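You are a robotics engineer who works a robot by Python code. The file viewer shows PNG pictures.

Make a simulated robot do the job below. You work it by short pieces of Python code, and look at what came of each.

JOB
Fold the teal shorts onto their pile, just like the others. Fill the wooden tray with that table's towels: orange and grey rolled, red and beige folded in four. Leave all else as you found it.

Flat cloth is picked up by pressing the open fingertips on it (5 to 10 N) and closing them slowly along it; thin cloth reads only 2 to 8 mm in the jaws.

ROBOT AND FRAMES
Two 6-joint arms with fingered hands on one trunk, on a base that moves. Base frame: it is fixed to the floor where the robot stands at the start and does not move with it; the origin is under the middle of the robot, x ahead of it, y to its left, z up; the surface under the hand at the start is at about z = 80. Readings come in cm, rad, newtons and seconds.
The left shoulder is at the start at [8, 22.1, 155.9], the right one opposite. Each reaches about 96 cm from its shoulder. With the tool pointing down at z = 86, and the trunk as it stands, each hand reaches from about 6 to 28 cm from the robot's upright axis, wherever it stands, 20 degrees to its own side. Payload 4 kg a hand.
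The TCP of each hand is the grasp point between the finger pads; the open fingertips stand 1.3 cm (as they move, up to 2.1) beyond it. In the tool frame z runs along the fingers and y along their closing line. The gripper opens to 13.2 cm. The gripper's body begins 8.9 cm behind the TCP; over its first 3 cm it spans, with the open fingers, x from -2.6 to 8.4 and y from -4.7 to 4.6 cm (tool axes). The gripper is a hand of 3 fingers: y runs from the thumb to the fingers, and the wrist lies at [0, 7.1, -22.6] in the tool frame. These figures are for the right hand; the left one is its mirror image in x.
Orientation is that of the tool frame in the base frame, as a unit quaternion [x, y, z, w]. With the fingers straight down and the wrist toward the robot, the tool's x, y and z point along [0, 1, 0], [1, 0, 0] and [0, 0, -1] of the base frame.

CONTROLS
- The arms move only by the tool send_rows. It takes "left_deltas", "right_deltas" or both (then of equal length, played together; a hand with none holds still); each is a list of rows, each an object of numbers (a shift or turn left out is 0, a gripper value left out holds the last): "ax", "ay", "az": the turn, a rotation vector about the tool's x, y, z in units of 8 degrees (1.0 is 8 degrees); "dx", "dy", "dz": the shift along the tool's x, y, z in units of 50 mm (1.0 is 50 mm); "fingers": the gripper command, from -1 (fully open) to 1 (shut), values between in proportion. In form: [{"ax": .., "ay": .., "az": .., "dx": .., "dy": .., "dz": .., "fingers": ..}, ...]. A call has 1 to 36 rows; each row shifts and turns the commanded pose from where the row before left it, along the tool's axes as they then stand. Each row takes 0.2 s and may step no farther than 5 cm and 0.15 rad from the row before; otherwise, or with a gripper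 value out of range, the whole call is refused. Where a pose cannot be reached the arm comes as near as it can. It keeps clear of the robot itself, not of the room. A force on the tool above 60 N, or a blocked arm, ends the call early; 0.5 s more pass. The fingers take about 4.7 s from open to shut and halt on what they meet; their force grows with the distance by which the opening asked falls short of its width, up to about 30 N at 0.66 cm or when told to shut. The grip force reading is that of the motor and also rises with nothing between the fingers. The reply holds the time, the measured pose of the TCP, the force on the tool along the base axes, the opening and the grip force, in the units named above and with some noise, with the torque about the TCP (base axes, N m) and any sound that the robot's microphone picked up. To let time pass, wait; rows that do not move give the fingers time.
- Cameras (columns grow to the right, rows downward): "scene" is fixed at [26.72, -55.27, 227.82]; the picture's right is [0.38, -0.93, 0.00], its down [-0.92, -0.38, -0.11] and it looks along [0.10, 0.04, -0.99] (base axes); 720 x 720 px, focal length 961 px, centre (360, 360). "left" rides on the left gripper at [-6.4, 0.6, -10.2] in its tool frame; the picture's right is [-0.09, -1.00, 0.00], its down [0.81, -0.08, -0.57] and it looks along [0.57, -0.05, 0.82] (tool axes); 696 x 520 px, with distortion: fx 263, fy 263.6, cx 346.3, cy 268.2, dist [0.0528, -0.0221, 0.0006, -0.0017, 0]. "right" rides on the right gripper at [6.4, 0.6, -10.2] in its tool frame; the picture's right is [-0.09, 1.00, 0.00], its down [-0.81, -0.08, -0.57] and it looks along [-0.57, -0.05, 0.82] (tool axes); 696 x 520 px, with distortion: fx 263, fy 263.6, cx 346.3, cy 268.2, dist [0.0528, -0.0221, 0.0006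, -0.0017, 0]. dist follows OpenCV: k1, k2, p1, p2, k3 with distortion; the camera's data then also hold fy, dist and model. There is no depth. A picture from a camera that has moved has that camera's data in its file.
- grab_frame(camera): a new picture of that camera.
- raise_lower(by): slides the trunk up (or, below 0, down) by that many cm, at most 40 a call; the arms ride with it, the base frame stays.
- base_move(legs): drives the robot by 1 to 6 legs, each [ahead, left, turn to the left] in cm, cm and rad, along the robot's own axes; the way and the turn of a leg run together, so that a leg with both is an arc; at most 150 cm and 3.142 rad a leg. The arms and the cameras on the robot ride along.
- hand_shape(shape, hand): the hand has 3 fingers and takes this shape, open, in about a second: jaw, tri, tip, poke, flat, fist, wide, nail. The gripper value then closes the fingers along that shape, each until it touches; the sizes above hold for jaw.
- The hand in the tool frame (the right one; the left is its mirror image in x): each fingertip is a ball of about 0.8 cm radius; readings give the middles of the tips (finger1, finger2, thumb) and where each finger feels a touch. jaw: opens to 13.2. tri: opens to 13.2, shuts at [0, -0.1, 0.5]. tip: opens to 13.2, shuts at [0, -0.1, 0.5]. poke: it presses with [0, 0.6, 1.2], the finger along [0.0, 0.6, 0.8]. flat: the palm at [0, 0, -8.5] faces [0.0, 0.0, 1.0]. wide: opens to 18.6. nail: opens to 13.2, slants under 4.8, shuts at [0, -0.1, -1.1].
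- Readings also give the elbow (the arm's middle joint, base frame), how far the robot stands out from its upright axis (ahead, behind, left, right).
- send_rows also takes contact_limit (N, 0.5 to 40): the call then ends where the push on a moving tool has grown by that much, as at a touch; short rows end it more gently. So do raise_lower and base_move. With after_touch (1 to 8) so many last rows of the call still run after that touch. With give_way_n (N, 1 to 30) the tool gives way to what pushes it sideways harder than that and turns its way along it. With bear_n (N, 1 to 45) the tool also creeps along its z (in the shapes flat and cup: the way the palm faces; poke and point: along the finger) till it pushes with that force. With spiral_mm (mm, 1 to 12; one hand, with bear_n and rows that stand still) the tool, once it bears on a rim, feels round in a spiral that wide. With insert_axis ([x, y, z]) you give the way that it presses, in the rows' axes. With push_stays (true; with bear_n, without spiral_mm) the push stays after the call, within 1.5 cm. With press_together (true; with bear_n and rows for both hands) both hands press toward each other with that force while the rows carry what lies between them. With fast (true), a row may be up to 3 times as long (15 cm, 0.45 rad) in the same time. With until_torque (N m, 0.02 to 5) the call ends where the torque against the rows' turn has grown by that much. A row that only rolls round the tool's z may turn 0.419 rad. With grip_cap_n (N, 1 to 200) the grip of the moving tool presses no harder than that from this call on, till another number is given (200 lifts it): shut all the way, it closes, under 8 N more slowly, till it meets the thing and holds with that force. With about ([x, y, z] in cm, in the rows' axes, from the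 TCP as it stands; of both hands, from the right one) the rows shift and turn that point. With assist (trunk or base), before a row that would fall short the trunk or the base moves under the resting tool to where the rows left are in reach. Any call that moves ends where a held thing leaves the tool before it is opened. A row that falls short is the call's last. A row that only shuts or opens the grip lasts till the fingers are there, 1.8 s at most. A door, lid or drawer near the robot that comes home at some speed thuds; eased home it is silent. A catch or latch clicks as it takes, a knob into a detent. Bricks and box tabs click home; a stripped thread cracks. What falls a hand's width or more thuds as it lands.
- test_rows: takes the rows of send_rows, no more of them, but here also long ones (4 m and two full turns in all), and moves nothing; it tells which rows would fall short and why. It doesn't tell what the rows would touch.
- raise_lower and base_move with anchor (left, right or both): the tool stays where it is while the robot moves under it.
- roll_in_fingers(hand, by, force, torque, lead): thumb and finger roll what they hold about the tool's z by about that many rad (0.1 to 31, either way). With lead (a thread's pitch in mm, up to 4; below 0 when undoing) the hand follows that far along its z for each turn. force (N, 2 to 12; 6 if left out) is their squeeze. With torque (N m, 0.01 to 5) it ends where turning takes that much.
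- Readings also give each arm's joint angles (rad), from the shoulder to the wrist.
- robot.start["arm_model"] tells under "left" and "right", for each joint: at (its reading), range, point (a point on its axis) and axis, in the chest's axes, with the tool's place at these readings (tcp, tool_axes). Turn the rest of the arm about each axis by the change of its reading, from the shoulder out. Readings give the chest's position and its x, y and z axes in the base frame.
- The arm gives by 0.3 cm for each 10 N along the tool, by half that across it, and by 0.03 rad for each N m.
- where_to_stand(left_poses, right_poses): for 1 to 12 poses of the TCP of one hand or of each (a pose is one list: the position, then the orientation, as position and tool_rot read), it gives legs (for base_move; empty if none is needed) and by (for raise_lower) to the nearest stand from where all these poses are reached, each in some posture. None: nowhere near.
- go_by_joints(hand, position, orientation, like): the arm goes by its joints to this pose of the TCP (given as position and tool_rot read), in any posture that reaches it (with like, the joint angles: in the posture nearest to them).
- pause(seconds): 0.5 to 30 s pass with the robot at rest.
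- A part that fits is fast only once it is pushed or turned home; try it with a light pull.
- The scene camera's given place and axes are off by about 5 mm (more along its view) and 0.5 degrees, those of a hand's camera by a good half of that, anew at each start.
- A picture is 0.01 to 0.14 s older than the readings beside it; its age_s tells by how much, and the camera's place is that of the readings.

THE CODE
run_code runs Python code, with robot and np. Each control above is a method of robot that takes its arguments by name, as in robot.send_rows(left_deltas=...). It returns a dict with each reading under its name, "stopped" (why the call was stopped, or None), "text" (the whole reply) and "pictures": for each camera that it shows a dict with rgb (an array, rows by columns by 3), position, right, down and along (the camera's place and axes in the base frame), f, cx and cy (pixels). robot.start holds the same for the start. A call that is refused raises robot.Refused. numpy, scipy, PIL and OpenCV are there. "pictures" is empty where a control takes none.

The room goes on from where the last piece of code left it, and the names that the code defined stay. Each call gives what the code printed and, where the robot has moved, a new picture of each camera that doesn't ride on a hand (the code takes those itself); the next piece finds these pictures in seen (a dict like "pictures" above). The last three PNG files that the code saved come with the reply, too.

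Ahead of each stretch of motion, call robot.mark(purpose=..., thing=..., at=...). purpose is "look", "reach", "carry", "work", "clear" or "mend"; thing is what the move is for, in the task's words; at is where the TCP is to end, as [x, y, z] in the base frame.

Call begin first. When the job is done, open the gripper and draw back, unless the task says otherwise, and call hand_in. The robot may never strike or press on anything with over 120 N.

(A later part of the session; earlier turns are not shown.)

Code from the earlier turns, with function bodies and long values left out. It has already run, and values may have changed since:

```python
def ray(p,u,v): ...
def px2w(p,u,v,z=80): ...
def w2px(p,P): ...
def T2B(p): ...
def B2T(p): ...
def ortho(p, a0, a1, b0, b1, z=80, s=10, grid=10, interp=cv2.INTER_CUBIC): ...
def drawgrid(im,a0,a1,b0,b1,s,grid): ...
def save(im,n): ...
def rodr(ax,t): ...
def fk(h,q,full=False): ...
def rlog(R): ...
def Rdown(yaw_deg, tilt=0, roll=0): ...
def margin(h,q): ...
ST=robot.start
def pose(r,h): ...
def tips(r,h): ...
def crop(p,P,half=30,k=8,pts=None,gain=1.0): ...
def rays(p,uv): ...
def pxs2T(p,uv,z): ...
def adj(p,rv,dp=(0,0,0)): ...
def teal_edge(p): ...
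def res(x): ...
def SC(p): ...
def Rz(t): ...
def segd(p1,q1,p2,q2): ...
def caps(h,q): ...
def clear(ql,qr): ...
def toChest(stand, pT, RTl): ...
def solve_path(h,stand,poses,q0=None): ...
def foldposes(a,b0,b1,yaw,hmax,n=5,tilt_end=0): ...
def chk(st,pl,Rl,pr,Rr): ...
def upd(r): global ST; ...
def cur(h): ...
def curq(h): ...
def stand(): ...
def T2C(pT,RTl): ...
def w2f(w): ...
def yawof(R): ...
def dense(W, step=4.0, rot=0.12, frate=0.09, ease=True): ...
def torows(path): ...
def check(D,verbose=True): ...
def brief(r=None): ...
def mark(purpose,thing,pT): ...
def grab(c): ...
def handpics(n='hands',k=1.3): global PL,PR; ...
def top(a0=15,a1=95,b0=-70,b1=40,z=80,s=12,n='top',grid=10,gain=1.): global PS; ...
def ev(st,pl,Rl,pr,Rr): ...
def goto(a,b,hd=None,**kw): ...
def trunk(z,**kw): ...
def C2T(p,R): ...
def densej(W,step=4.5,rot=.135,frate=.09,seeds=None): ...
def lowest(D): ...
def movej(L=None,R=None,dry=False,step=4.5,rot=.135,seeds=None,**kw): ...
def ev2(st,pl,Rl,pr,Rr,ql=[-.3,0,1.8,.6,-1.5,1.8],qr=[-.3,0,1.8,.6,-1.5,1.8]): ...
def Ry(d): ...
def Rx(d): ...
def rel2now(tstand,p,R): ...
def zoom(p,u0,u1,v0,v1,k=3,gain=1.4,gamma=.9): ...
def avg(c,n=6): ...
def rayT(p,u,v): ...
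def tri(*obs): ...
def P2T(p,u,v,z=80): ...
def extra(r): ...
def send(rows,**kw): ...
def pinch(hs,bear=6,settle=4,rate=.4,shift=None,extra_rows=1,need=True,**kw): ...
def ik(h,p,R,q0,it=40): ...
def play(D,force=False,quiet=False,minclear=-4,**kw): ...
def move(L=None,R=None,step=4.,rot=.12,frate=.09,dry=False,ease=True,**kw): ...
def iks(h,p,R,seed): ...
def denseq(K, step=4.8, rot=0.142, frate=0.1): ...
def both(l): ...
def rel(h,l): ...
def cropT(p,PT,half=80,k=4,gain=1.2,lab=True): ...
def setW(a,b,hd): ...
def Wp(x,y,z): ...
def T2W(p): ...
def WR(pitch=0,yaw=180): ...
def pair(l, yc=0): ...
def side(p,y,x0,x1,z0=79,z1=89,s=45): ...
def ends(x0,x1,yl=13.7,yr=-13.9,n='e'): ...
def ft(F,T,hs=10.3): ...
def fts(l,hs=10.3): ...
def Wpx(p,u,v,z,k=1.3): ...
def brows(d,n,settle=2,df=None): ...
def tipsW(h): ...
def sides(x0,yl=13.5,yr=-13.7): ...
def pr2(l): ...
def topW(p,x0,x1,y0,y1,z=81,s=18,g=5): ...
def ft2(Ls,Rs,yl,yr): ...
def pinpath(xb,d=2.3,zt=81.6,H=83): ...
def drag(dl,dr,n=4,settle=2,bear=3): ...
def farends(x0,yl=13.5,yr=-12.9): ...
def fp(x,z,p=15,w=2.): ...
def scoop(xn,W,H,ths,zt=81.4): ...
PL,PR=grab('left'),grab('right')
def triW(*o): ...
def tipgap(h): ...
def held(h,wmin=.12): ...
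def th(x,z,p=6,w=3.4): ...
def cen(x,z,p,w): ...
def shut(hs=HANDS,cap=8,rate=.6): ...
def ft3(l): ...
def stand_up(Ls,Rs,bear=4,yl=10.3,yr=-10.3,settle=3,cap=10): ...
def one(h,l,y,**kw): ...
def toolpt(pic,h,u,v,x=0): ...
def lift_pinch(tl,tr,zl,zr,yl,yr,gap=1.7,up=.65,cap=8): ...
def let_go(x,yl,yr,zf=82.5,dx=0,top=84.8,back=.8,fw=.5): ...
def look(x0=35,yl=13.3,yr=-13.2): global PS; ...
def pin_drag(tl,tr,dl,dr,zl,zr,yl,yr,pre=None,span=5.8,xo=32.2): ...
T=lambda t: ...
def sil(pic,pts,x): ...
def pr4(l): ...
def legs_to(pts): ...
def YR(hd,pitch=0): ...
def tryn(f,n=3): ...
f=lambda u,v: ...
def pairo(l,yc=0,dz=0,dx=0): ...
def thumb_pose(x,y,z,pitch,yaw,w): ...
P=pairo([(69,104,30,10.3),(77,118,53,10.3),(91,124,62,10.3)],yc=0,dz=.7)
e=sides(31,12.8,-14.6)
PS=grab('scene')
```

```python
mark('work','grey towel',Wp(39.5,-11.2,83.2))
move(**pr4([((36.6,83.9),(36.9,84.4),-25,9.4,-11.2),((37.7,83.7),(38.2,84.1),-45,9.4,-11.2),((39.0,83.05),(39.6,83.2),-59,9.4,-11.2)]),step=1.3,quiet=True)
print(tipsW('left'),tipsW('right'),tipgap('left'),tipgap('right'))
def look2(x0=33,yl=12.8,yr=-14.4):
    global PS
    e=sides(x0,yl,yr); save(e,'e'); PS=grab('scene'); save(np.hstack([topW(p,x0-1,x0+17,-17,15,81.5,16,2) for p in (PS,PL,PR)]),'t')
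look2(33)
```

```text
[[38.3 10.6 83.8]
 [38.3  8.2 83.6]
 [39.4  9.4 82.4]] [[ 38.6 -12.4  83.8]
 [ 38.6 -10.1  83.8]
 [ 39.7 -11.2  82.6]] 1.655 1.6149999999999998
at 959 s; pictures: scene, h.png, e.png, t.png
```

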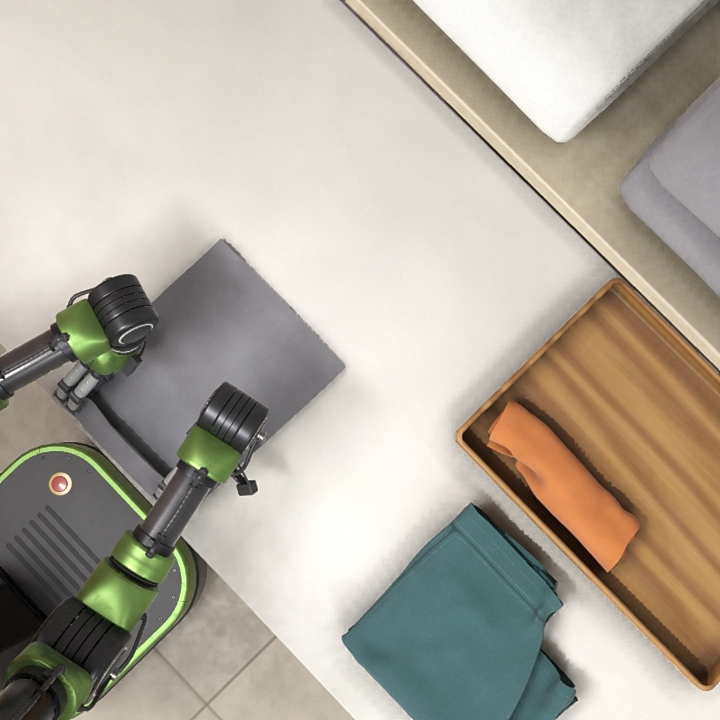

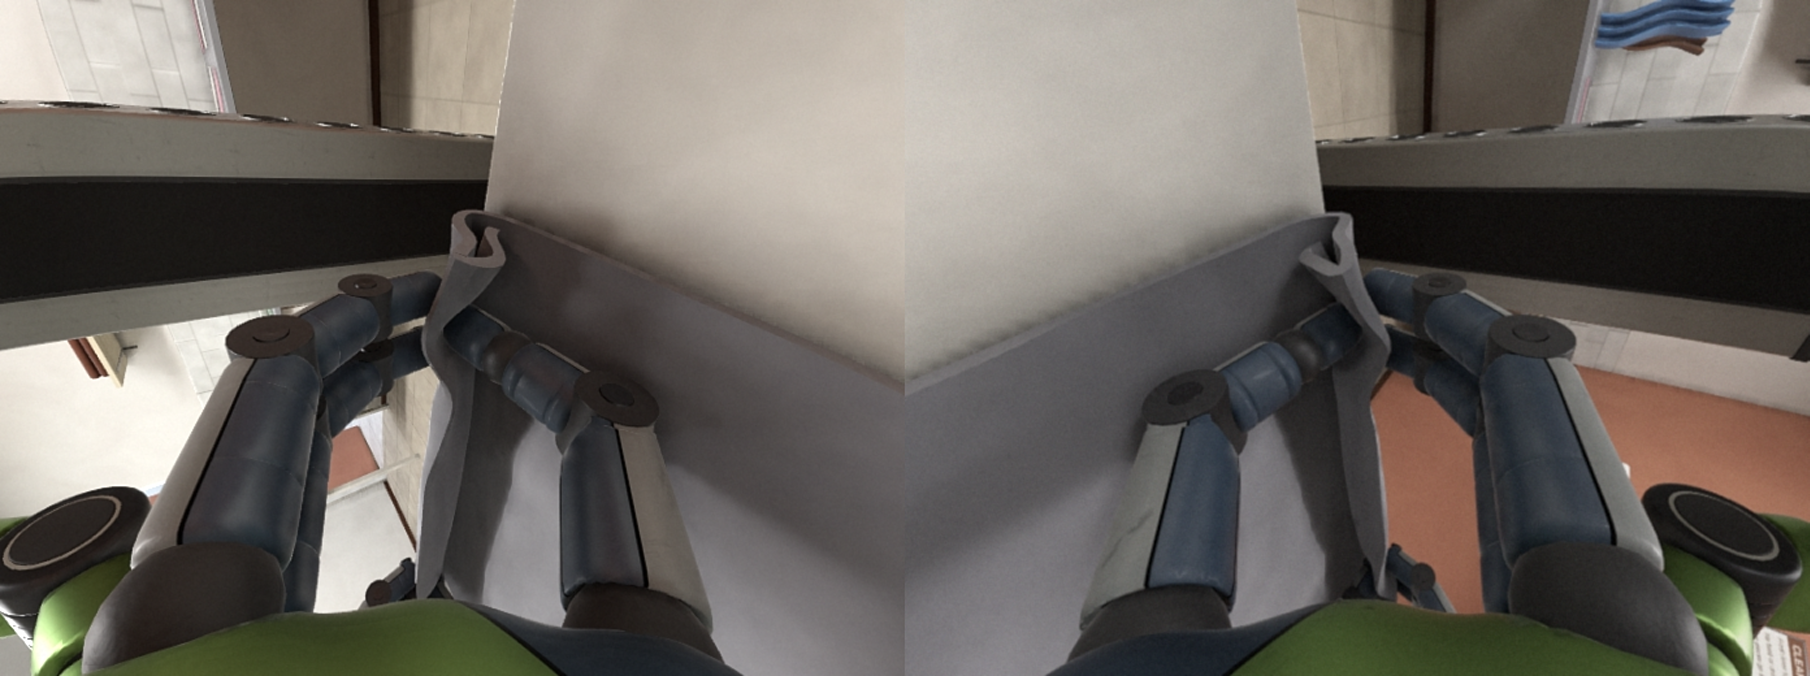

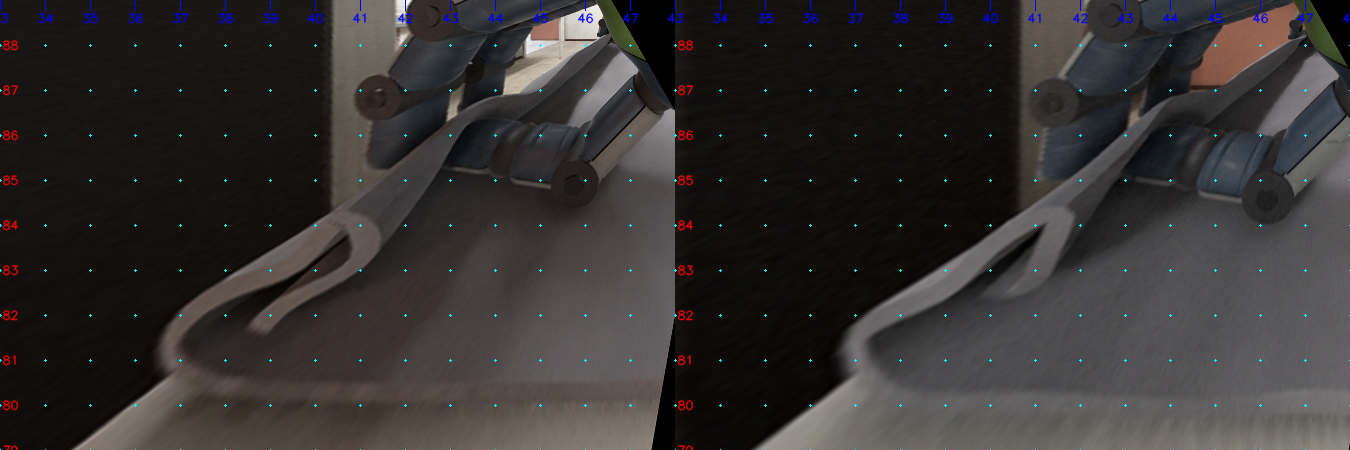

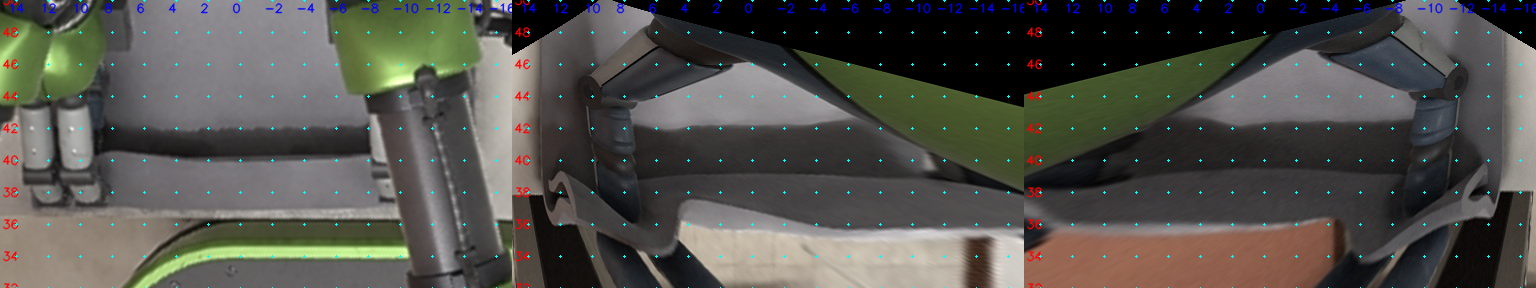

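```python
mark('work','grey towel',Wp(41.5,-11.2,82.4))
move(**pr4([((39.3,82.55),(39.9,82.6),-48,9.4,-11.2)]),step=1.2,quiet=True)
S=lambda d:[((38.8+d,82.9),(40.8+d,81.7)),((39.1+d,82.3),(42.3+d,81.65)),((39.1+d,82.0),(43.9+d,81.75))]
tryn(lambda: move(**ft2(S(0),S(.5),9.4,-11.2),step=1.2,quiet=True,frate=.07))
print(tipsW('left'),tipsW('right'),ST['left_wrist_force'],ST['right_wrist_force'])
look2(33)
```

```text
[[38.8 10.5 82. ]
 [38.8  8.2 82. ]
 [44.   9.3 81.8]] [[ 39.4 -12.3  82. ]
 [ 39.4 -10.   82.1]
 [ 44.4 -11.2  81.9]] [-0.5, -0.9, 2.0] [-0.1, 0.5, 4.0]
at 963 s; pictures: scene, h.png, e.png, t.png
```

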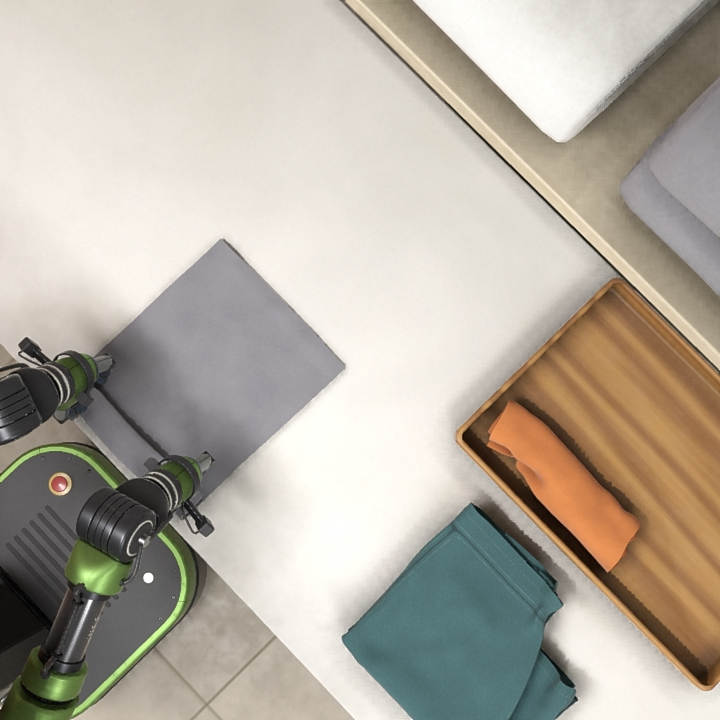

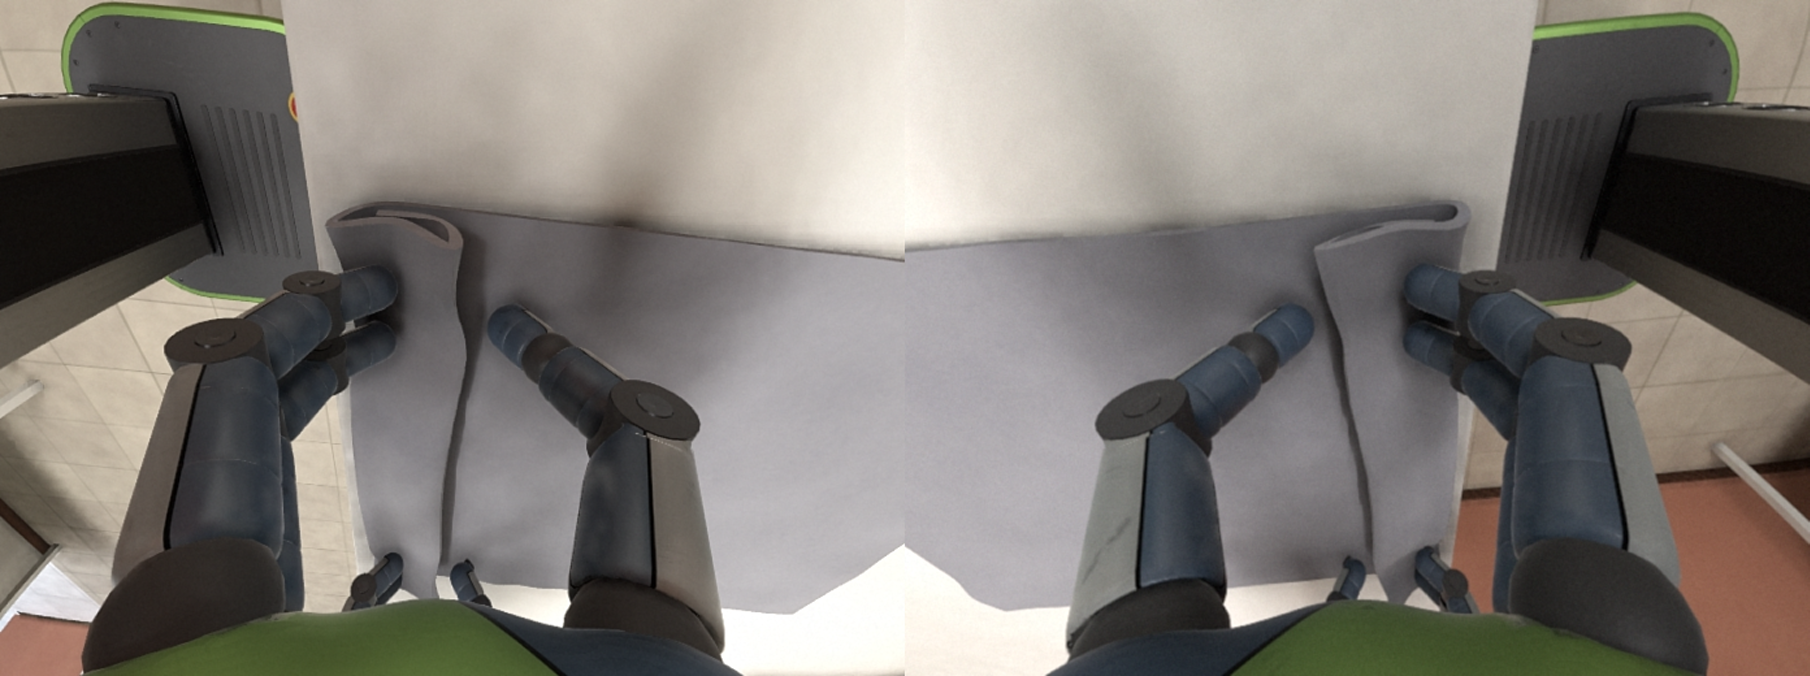

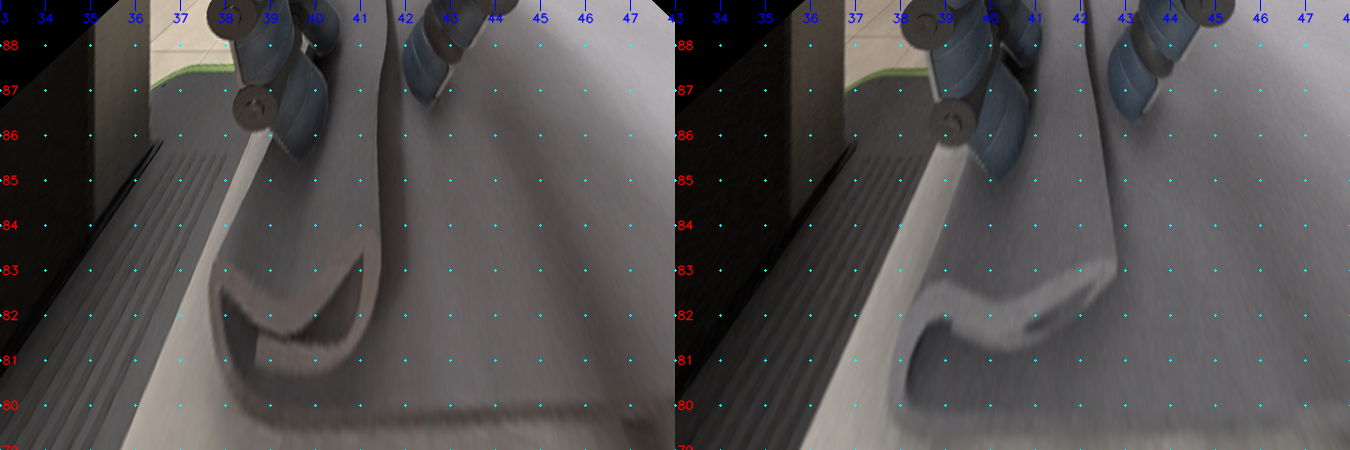

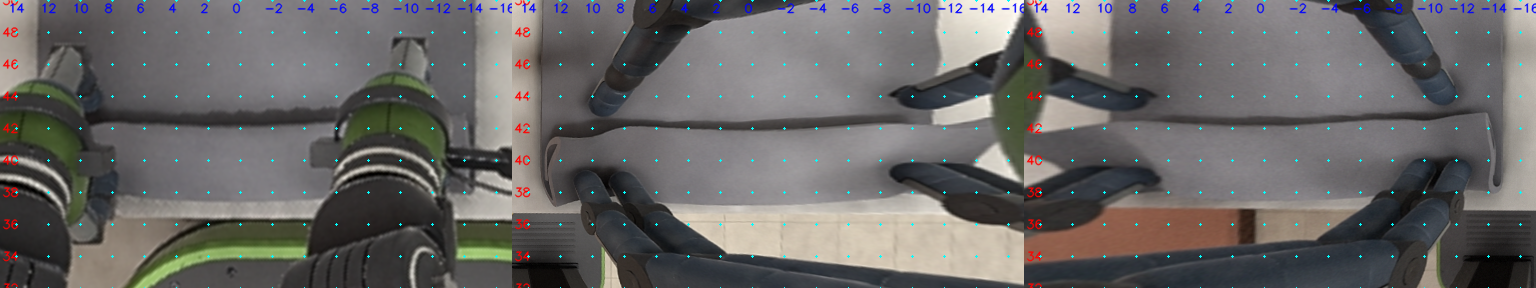

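```python
mark('work','grey towel',Wp(36,-11,80.6))
def pre(t): return [((t-1.7,82.4),(t+2.6,84.2)),((t-2.0,82.9),(t+.3,83.7)),((t-3.0,83.3),(t,81.9))]
def pin_drag(tl,tr,dl,dr,zl,zr,yl,yr,pre=None,span=5.8,xo=32.2):
    S=lambda t,d,z:(pre(t) if pre else [])+[((t-span,z+1.2),(t,z)),((min(t-d-span-.3,xo+.6),81.5),(t-d,z)),((xo,79.3),(t-d,z)),((34.6,78.7),(t-d,z))]
    move(**ft2(S(tl,dl,zl),S(tr,dr,zr),yl,yr),step=1.8,quiet=True)
    print(tipsW('left'),tipsW('right'),ST['left_wrist_force'],ST['right_wrist_force'])
S=lambda t:pre(t)+[((t-5,82.8),(t,81.5))]
tryn(lambda: move(**ft2(S(40.4),S(41.0),9.1,-10.8),step=1.6,quiet=True))
print(tipsW('left'),tipsW('right'),ST['left_wrist_force'],ST['right_wrist_force'])
look2(33)
```

```text
[[35.4 10.4 82.8]
 [35.4  7.9 82.8]
 [40.6  9.1 81.7]] [[ 36.  -11.9  82.9]
 [ 36.   -9.6  83. ]
 [ 41.3 -10.8  81.7]] [-0.6, 0.2, 7.4] [-1.5, -0.5, 9.8]
at 967 s; pictures: scene, h.png, e.png, t.png
```

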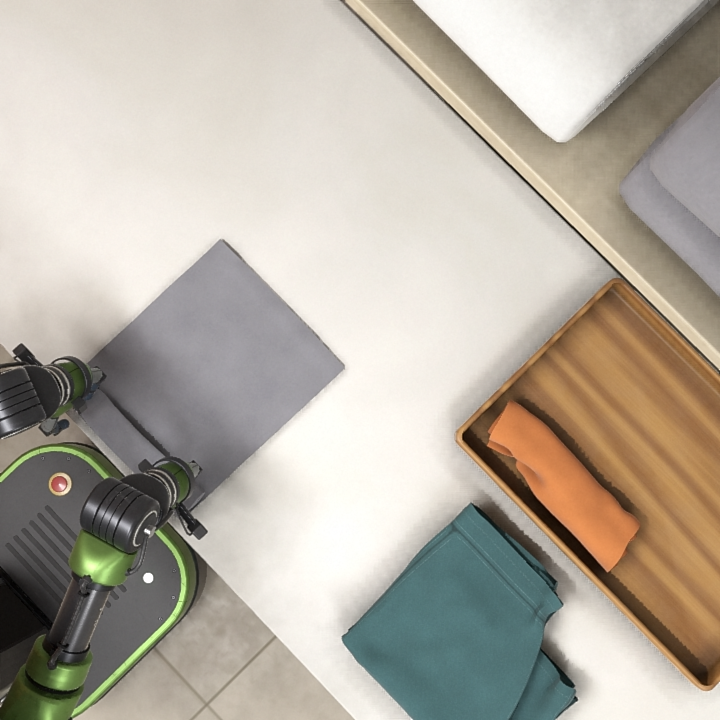

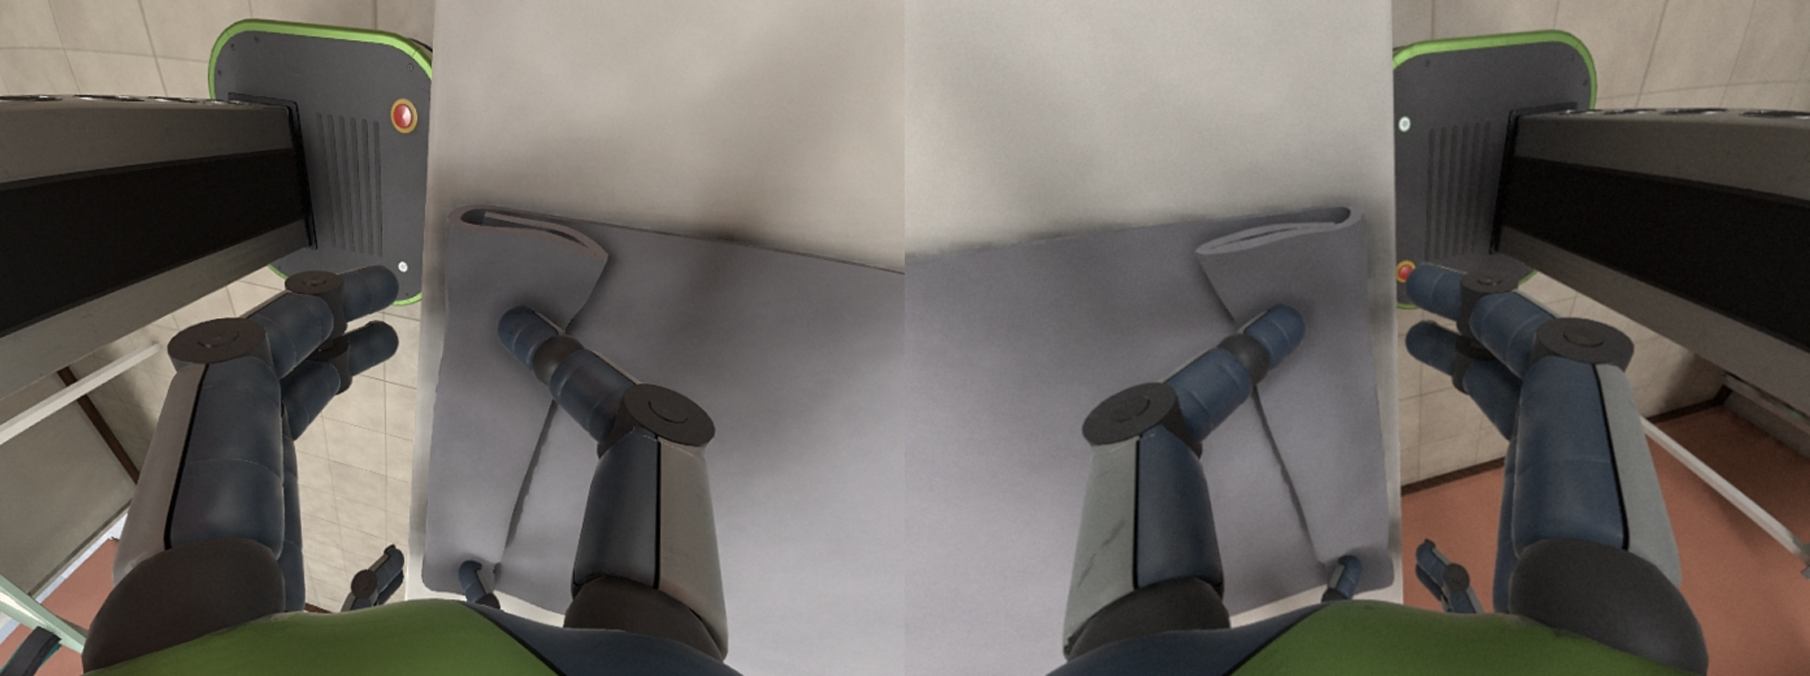

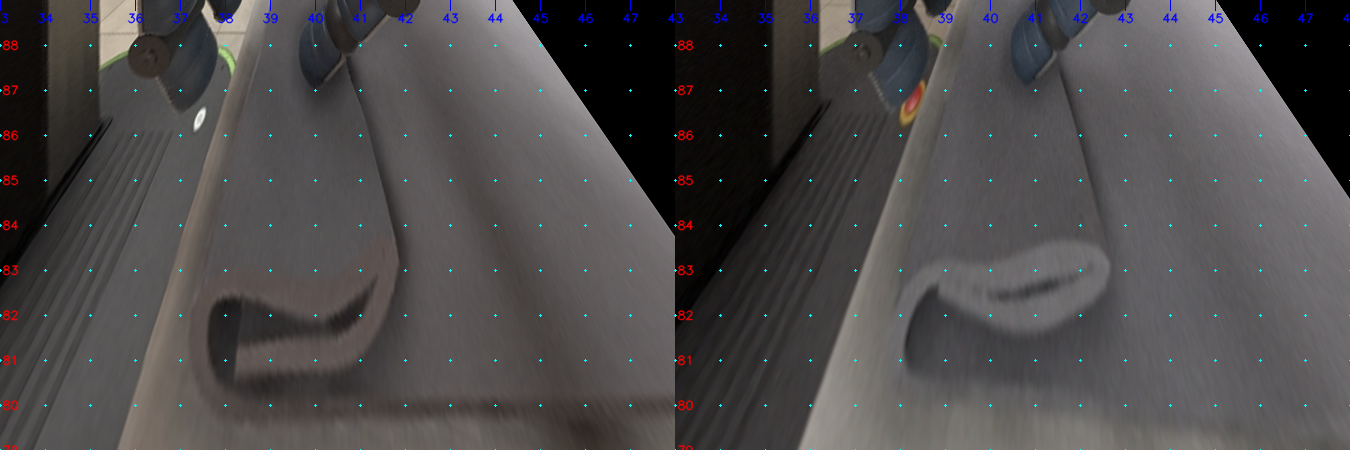

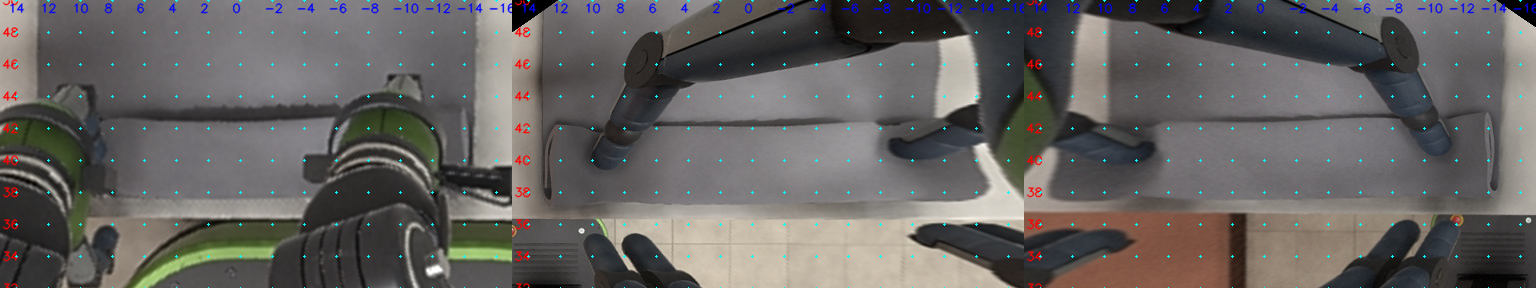

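```python
YL,YR_=9.1,-10.8
def drag_under(tl,tr,dl,dr,zl,zr,span=5.8,xo=32.2):
    S=lambda t,d,z:[((min(t-d-span-.3,xo+.6),81.5),(t-d,z)),((xo,79.3),(t-d,z)),((34.6,78.7),(t-d,z))]
    tryn(lambda: move(**ft2(S(tl,dl,zl),S(tr,dr,zr),YL,YR_),step=1.8,quiet=True))
    print(tipsW('left'),tipsW('right'),ST['left_wrist_force'],ST['right_wrist_force'])
drag_under(40.4,41.0,2.2,2.7,81.58,81.62)
e0=sides(31,12.8,-14.4)
lift_pinch(38.2,38.3,81.58,81.62,YL,YR_)
e1=sides(31,12.8,-14.4); save(np.vstack([e0,e1]),'e')
```

```text
[[34.8 10.3 78.7]
 [34.8  7.9 78.8]
 [38.4  9.1 81.6]] [[ 34.7 -11.9  78.6]
 [ 34.8  -9.6  78.7]
 [ 38.6 -10.8  81.8]] [0.7, 0.2, 1.4] [-0.9, 1.0, 5.8]
L [20.1 -4.5 82.4] yaw 180 z [-0.36 -0.   -0.93] w 1.21 g 7.8 F [ 1.8 -0.3  4.7] tipz [82.4 82.4 81.8]
R [ 20.1 -24.3  82.4] yaw -180 z [-0.36  0.   -0.93] w 1.36 g 7.9 F [ 0.9 -1.6  3.8] tipz [82.3 82.4 81.9]
t 974.5 stand [-17.7 -13.6  -0.  139.9] stopped: None
[2.16, 2.26]
at 975 s; pictures: scene, h.png, e.png
```

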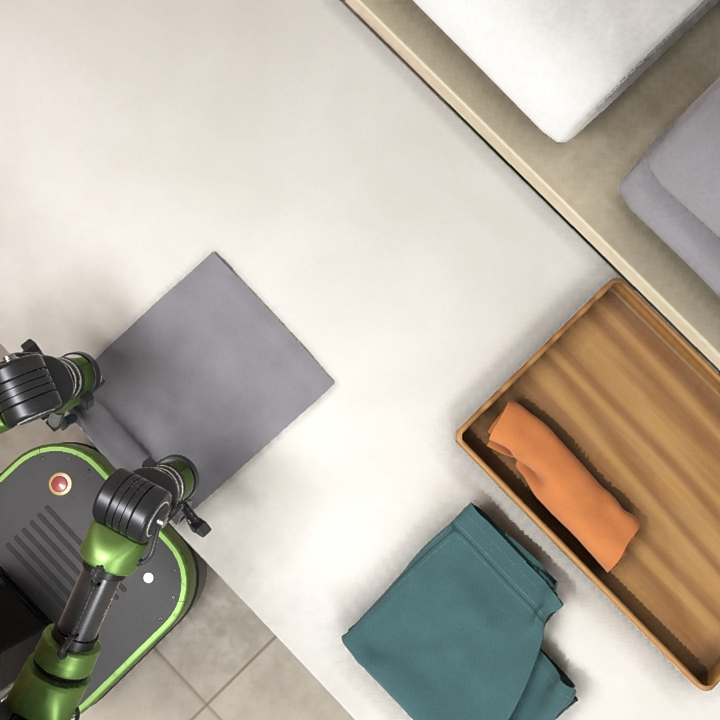

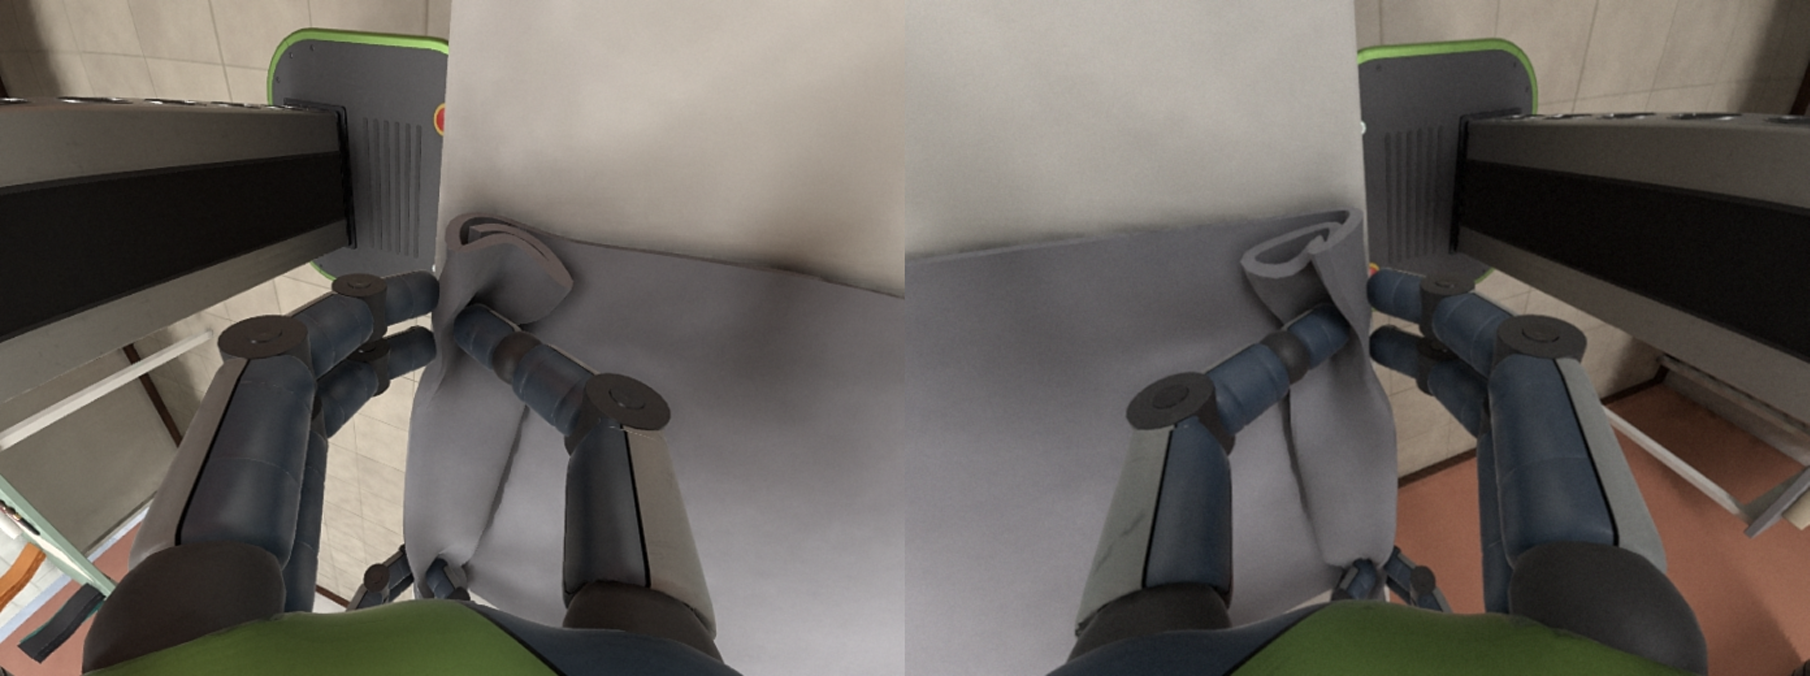

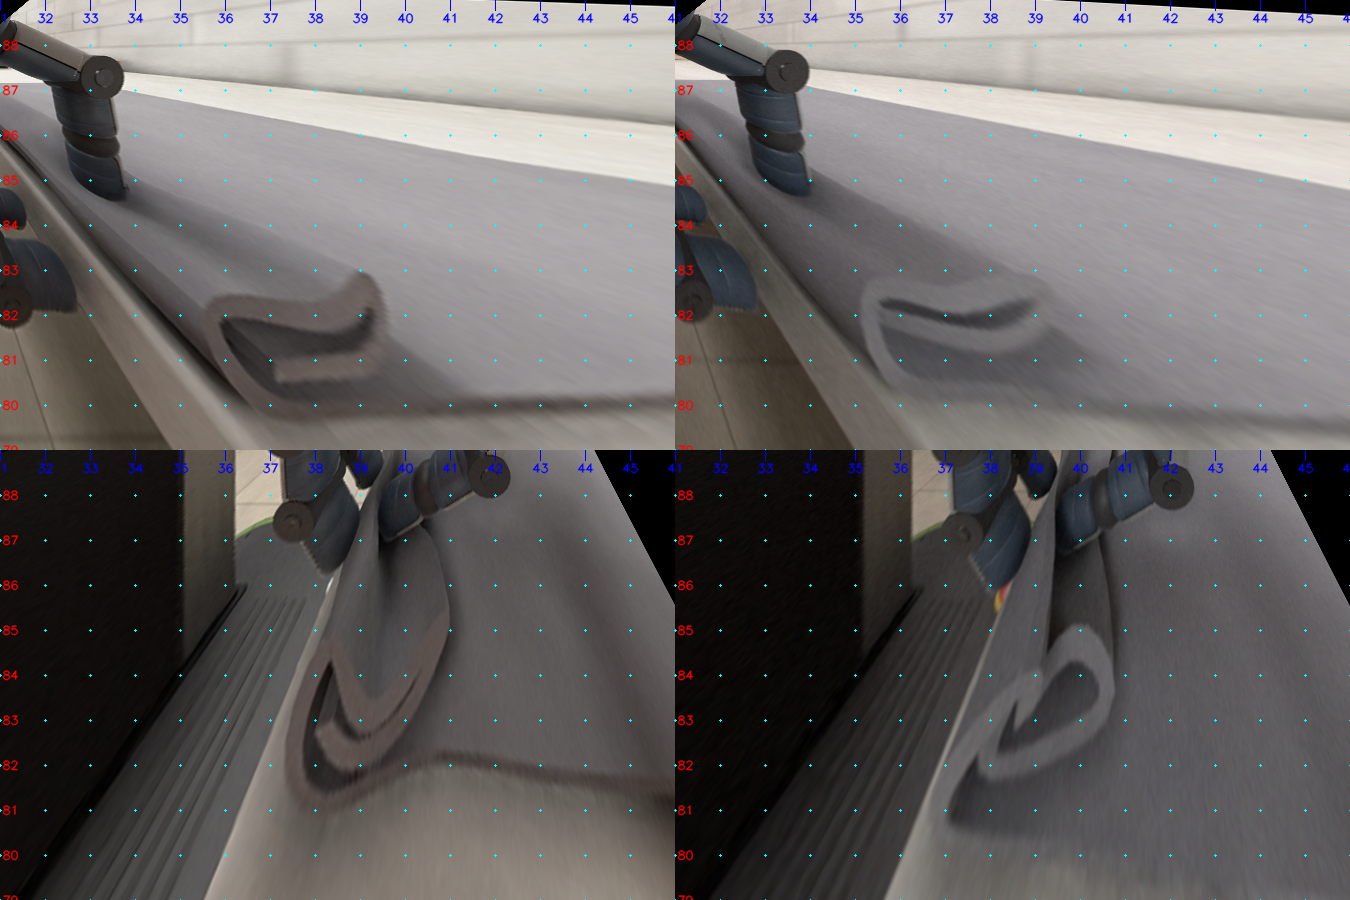

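```python
mark('work','grey towel',Wp(42.6,YR_,83))
move(**pr2([(38.6,38.6,83.5,-30,YL,YR_),(40.6,40.5,83.9,-44,YL,YR_),(41.9,41.6,83.4,-54,YL,YR_),(43.0,42.6,83.05,-59,YL,YR_)]),step=1.3,quiet=True)
print(tipsW('left'),tipsW('right'),tipgap('left'),tipgap('right')); look2(34)
```

```text
[[42.  10.3 83.5]
 [42.   8.  83.5]
 [43.3  9.2 82.1]] [[ 41.5 -12.   83.7]
 [ 41.7  -9.6  83.7]
 [ 42.9 -10.8  82. ]] 1.8900000000000001 2.12
at 977 s; pictures: scene, h.png, e.png, t.png
```

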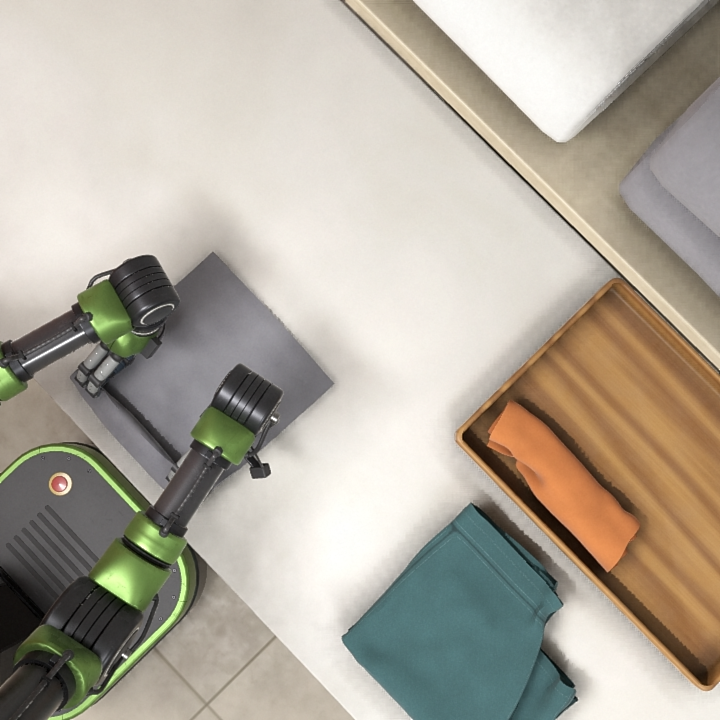

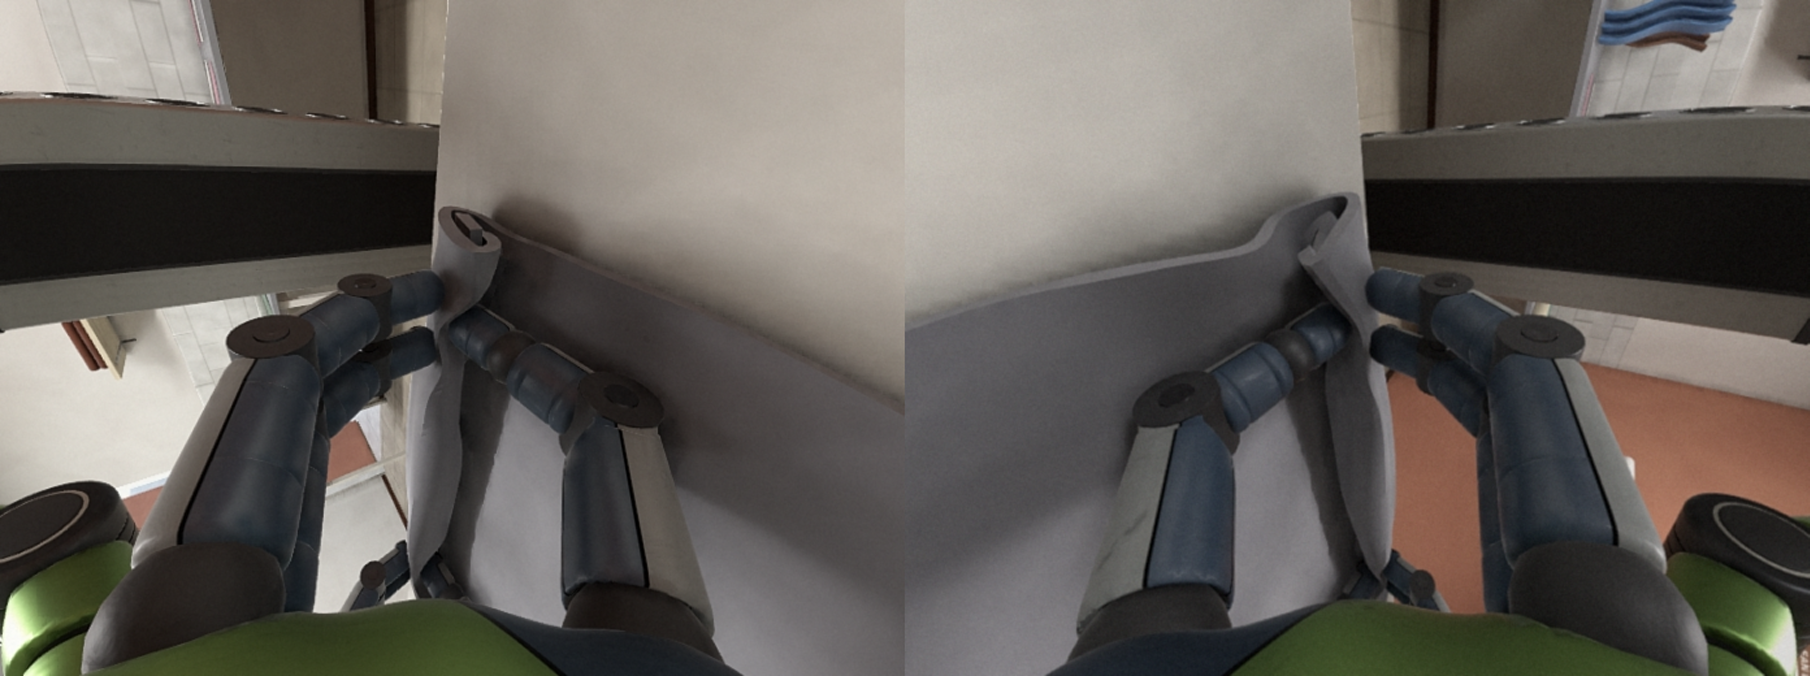

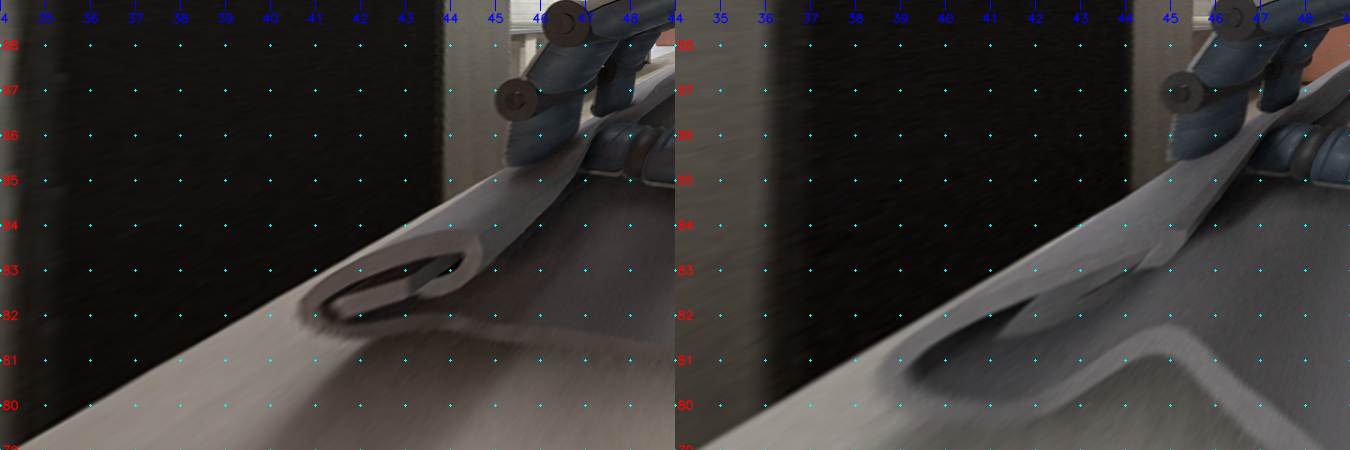

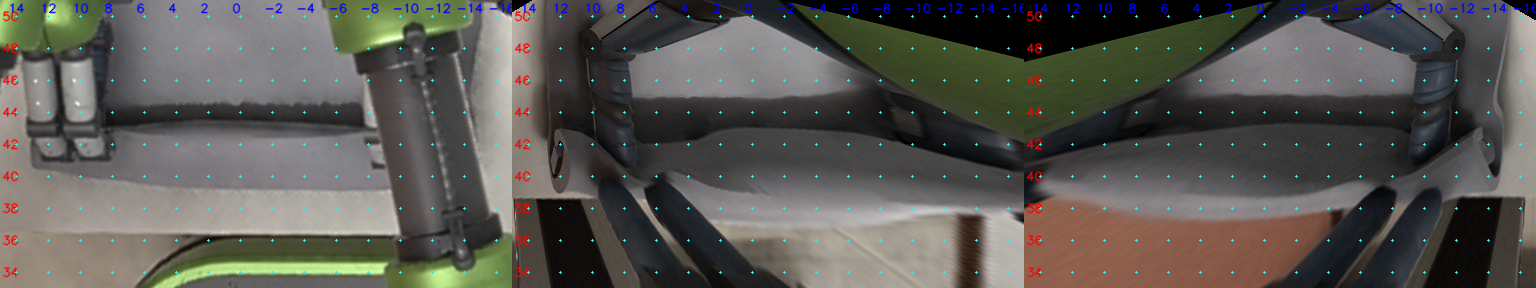

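```python
save(np.hstack([zoom(PL,280,440,140,470,3.2,2.0),zoom(PR,250,410,130,460,3.2,2.0)]),'z'); save(zoom(PS,50,240,340,510,5,1.5),'z2')
```

```text
at 977 s; pictures: z.png, z2.png
```

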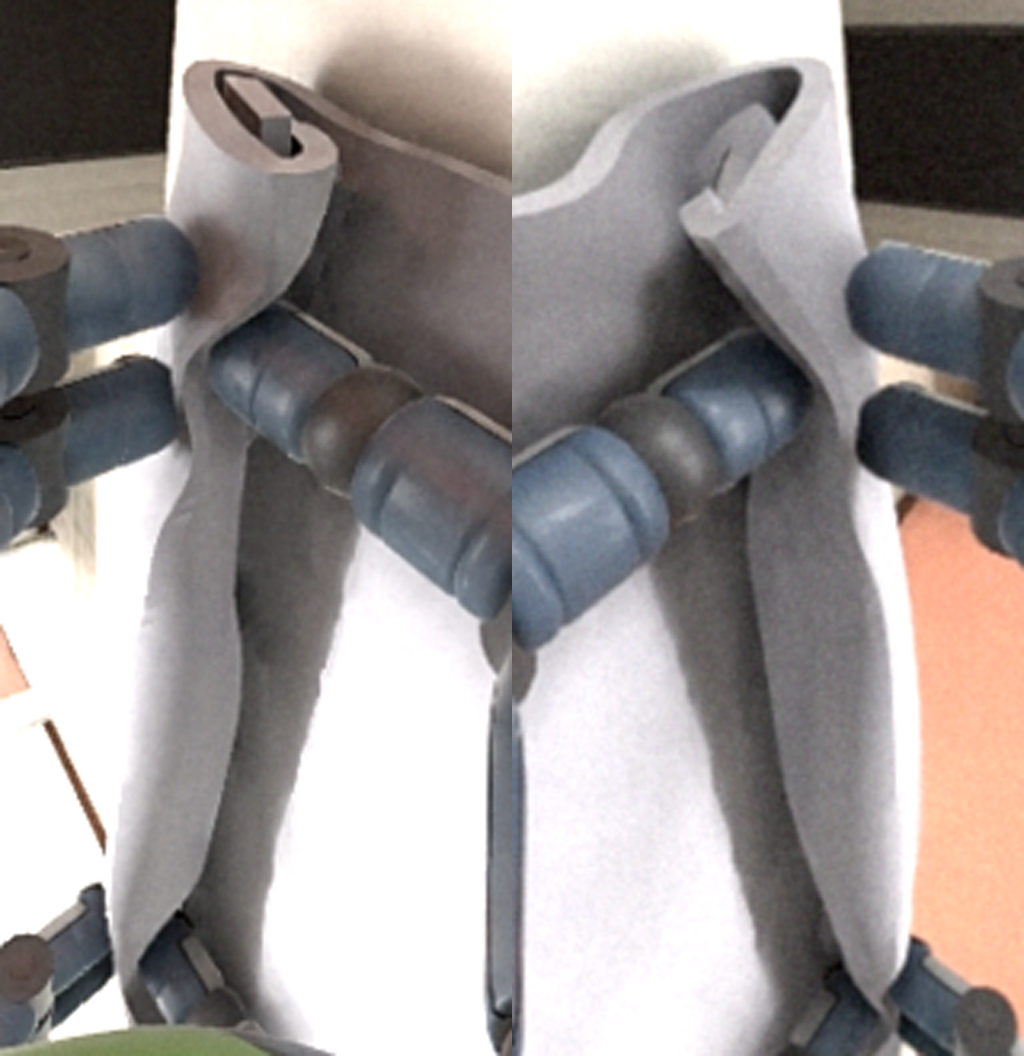

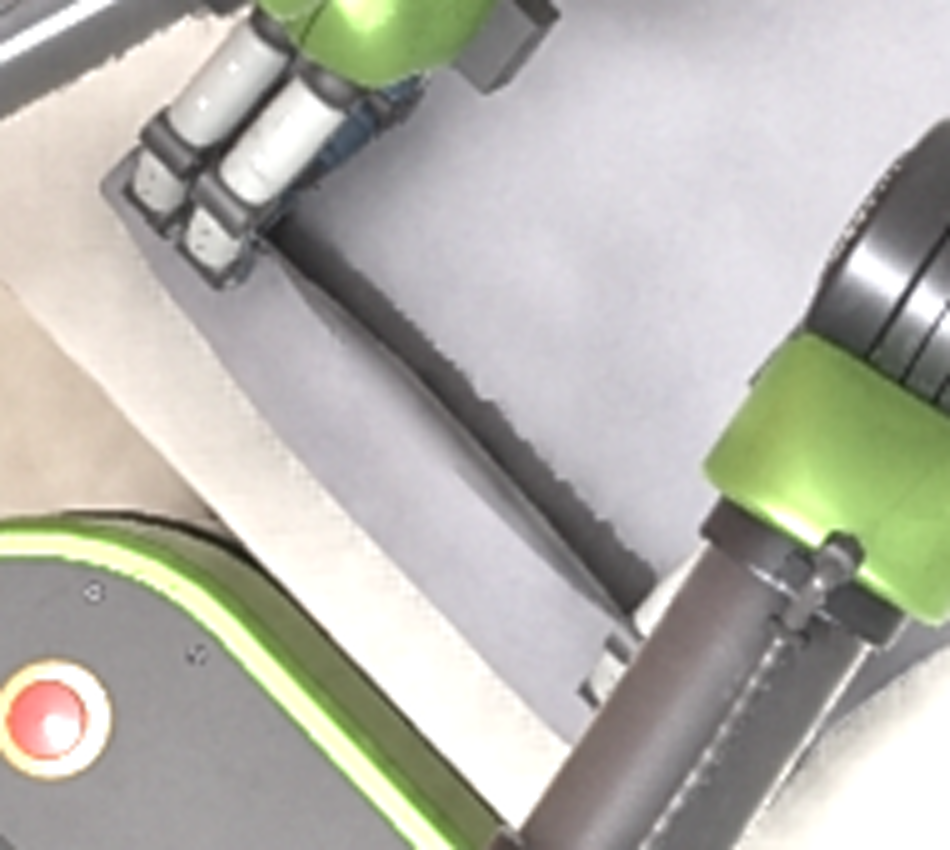

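```python
tryn(lambda: let_go(43.0,YL,YR_,zf=82.4,dx=-.3,top=84.8,back=.3,fw=.6))
look2(36)
```

```text
at 980 s; pictures: scene, h.png, e.png, t.png
```

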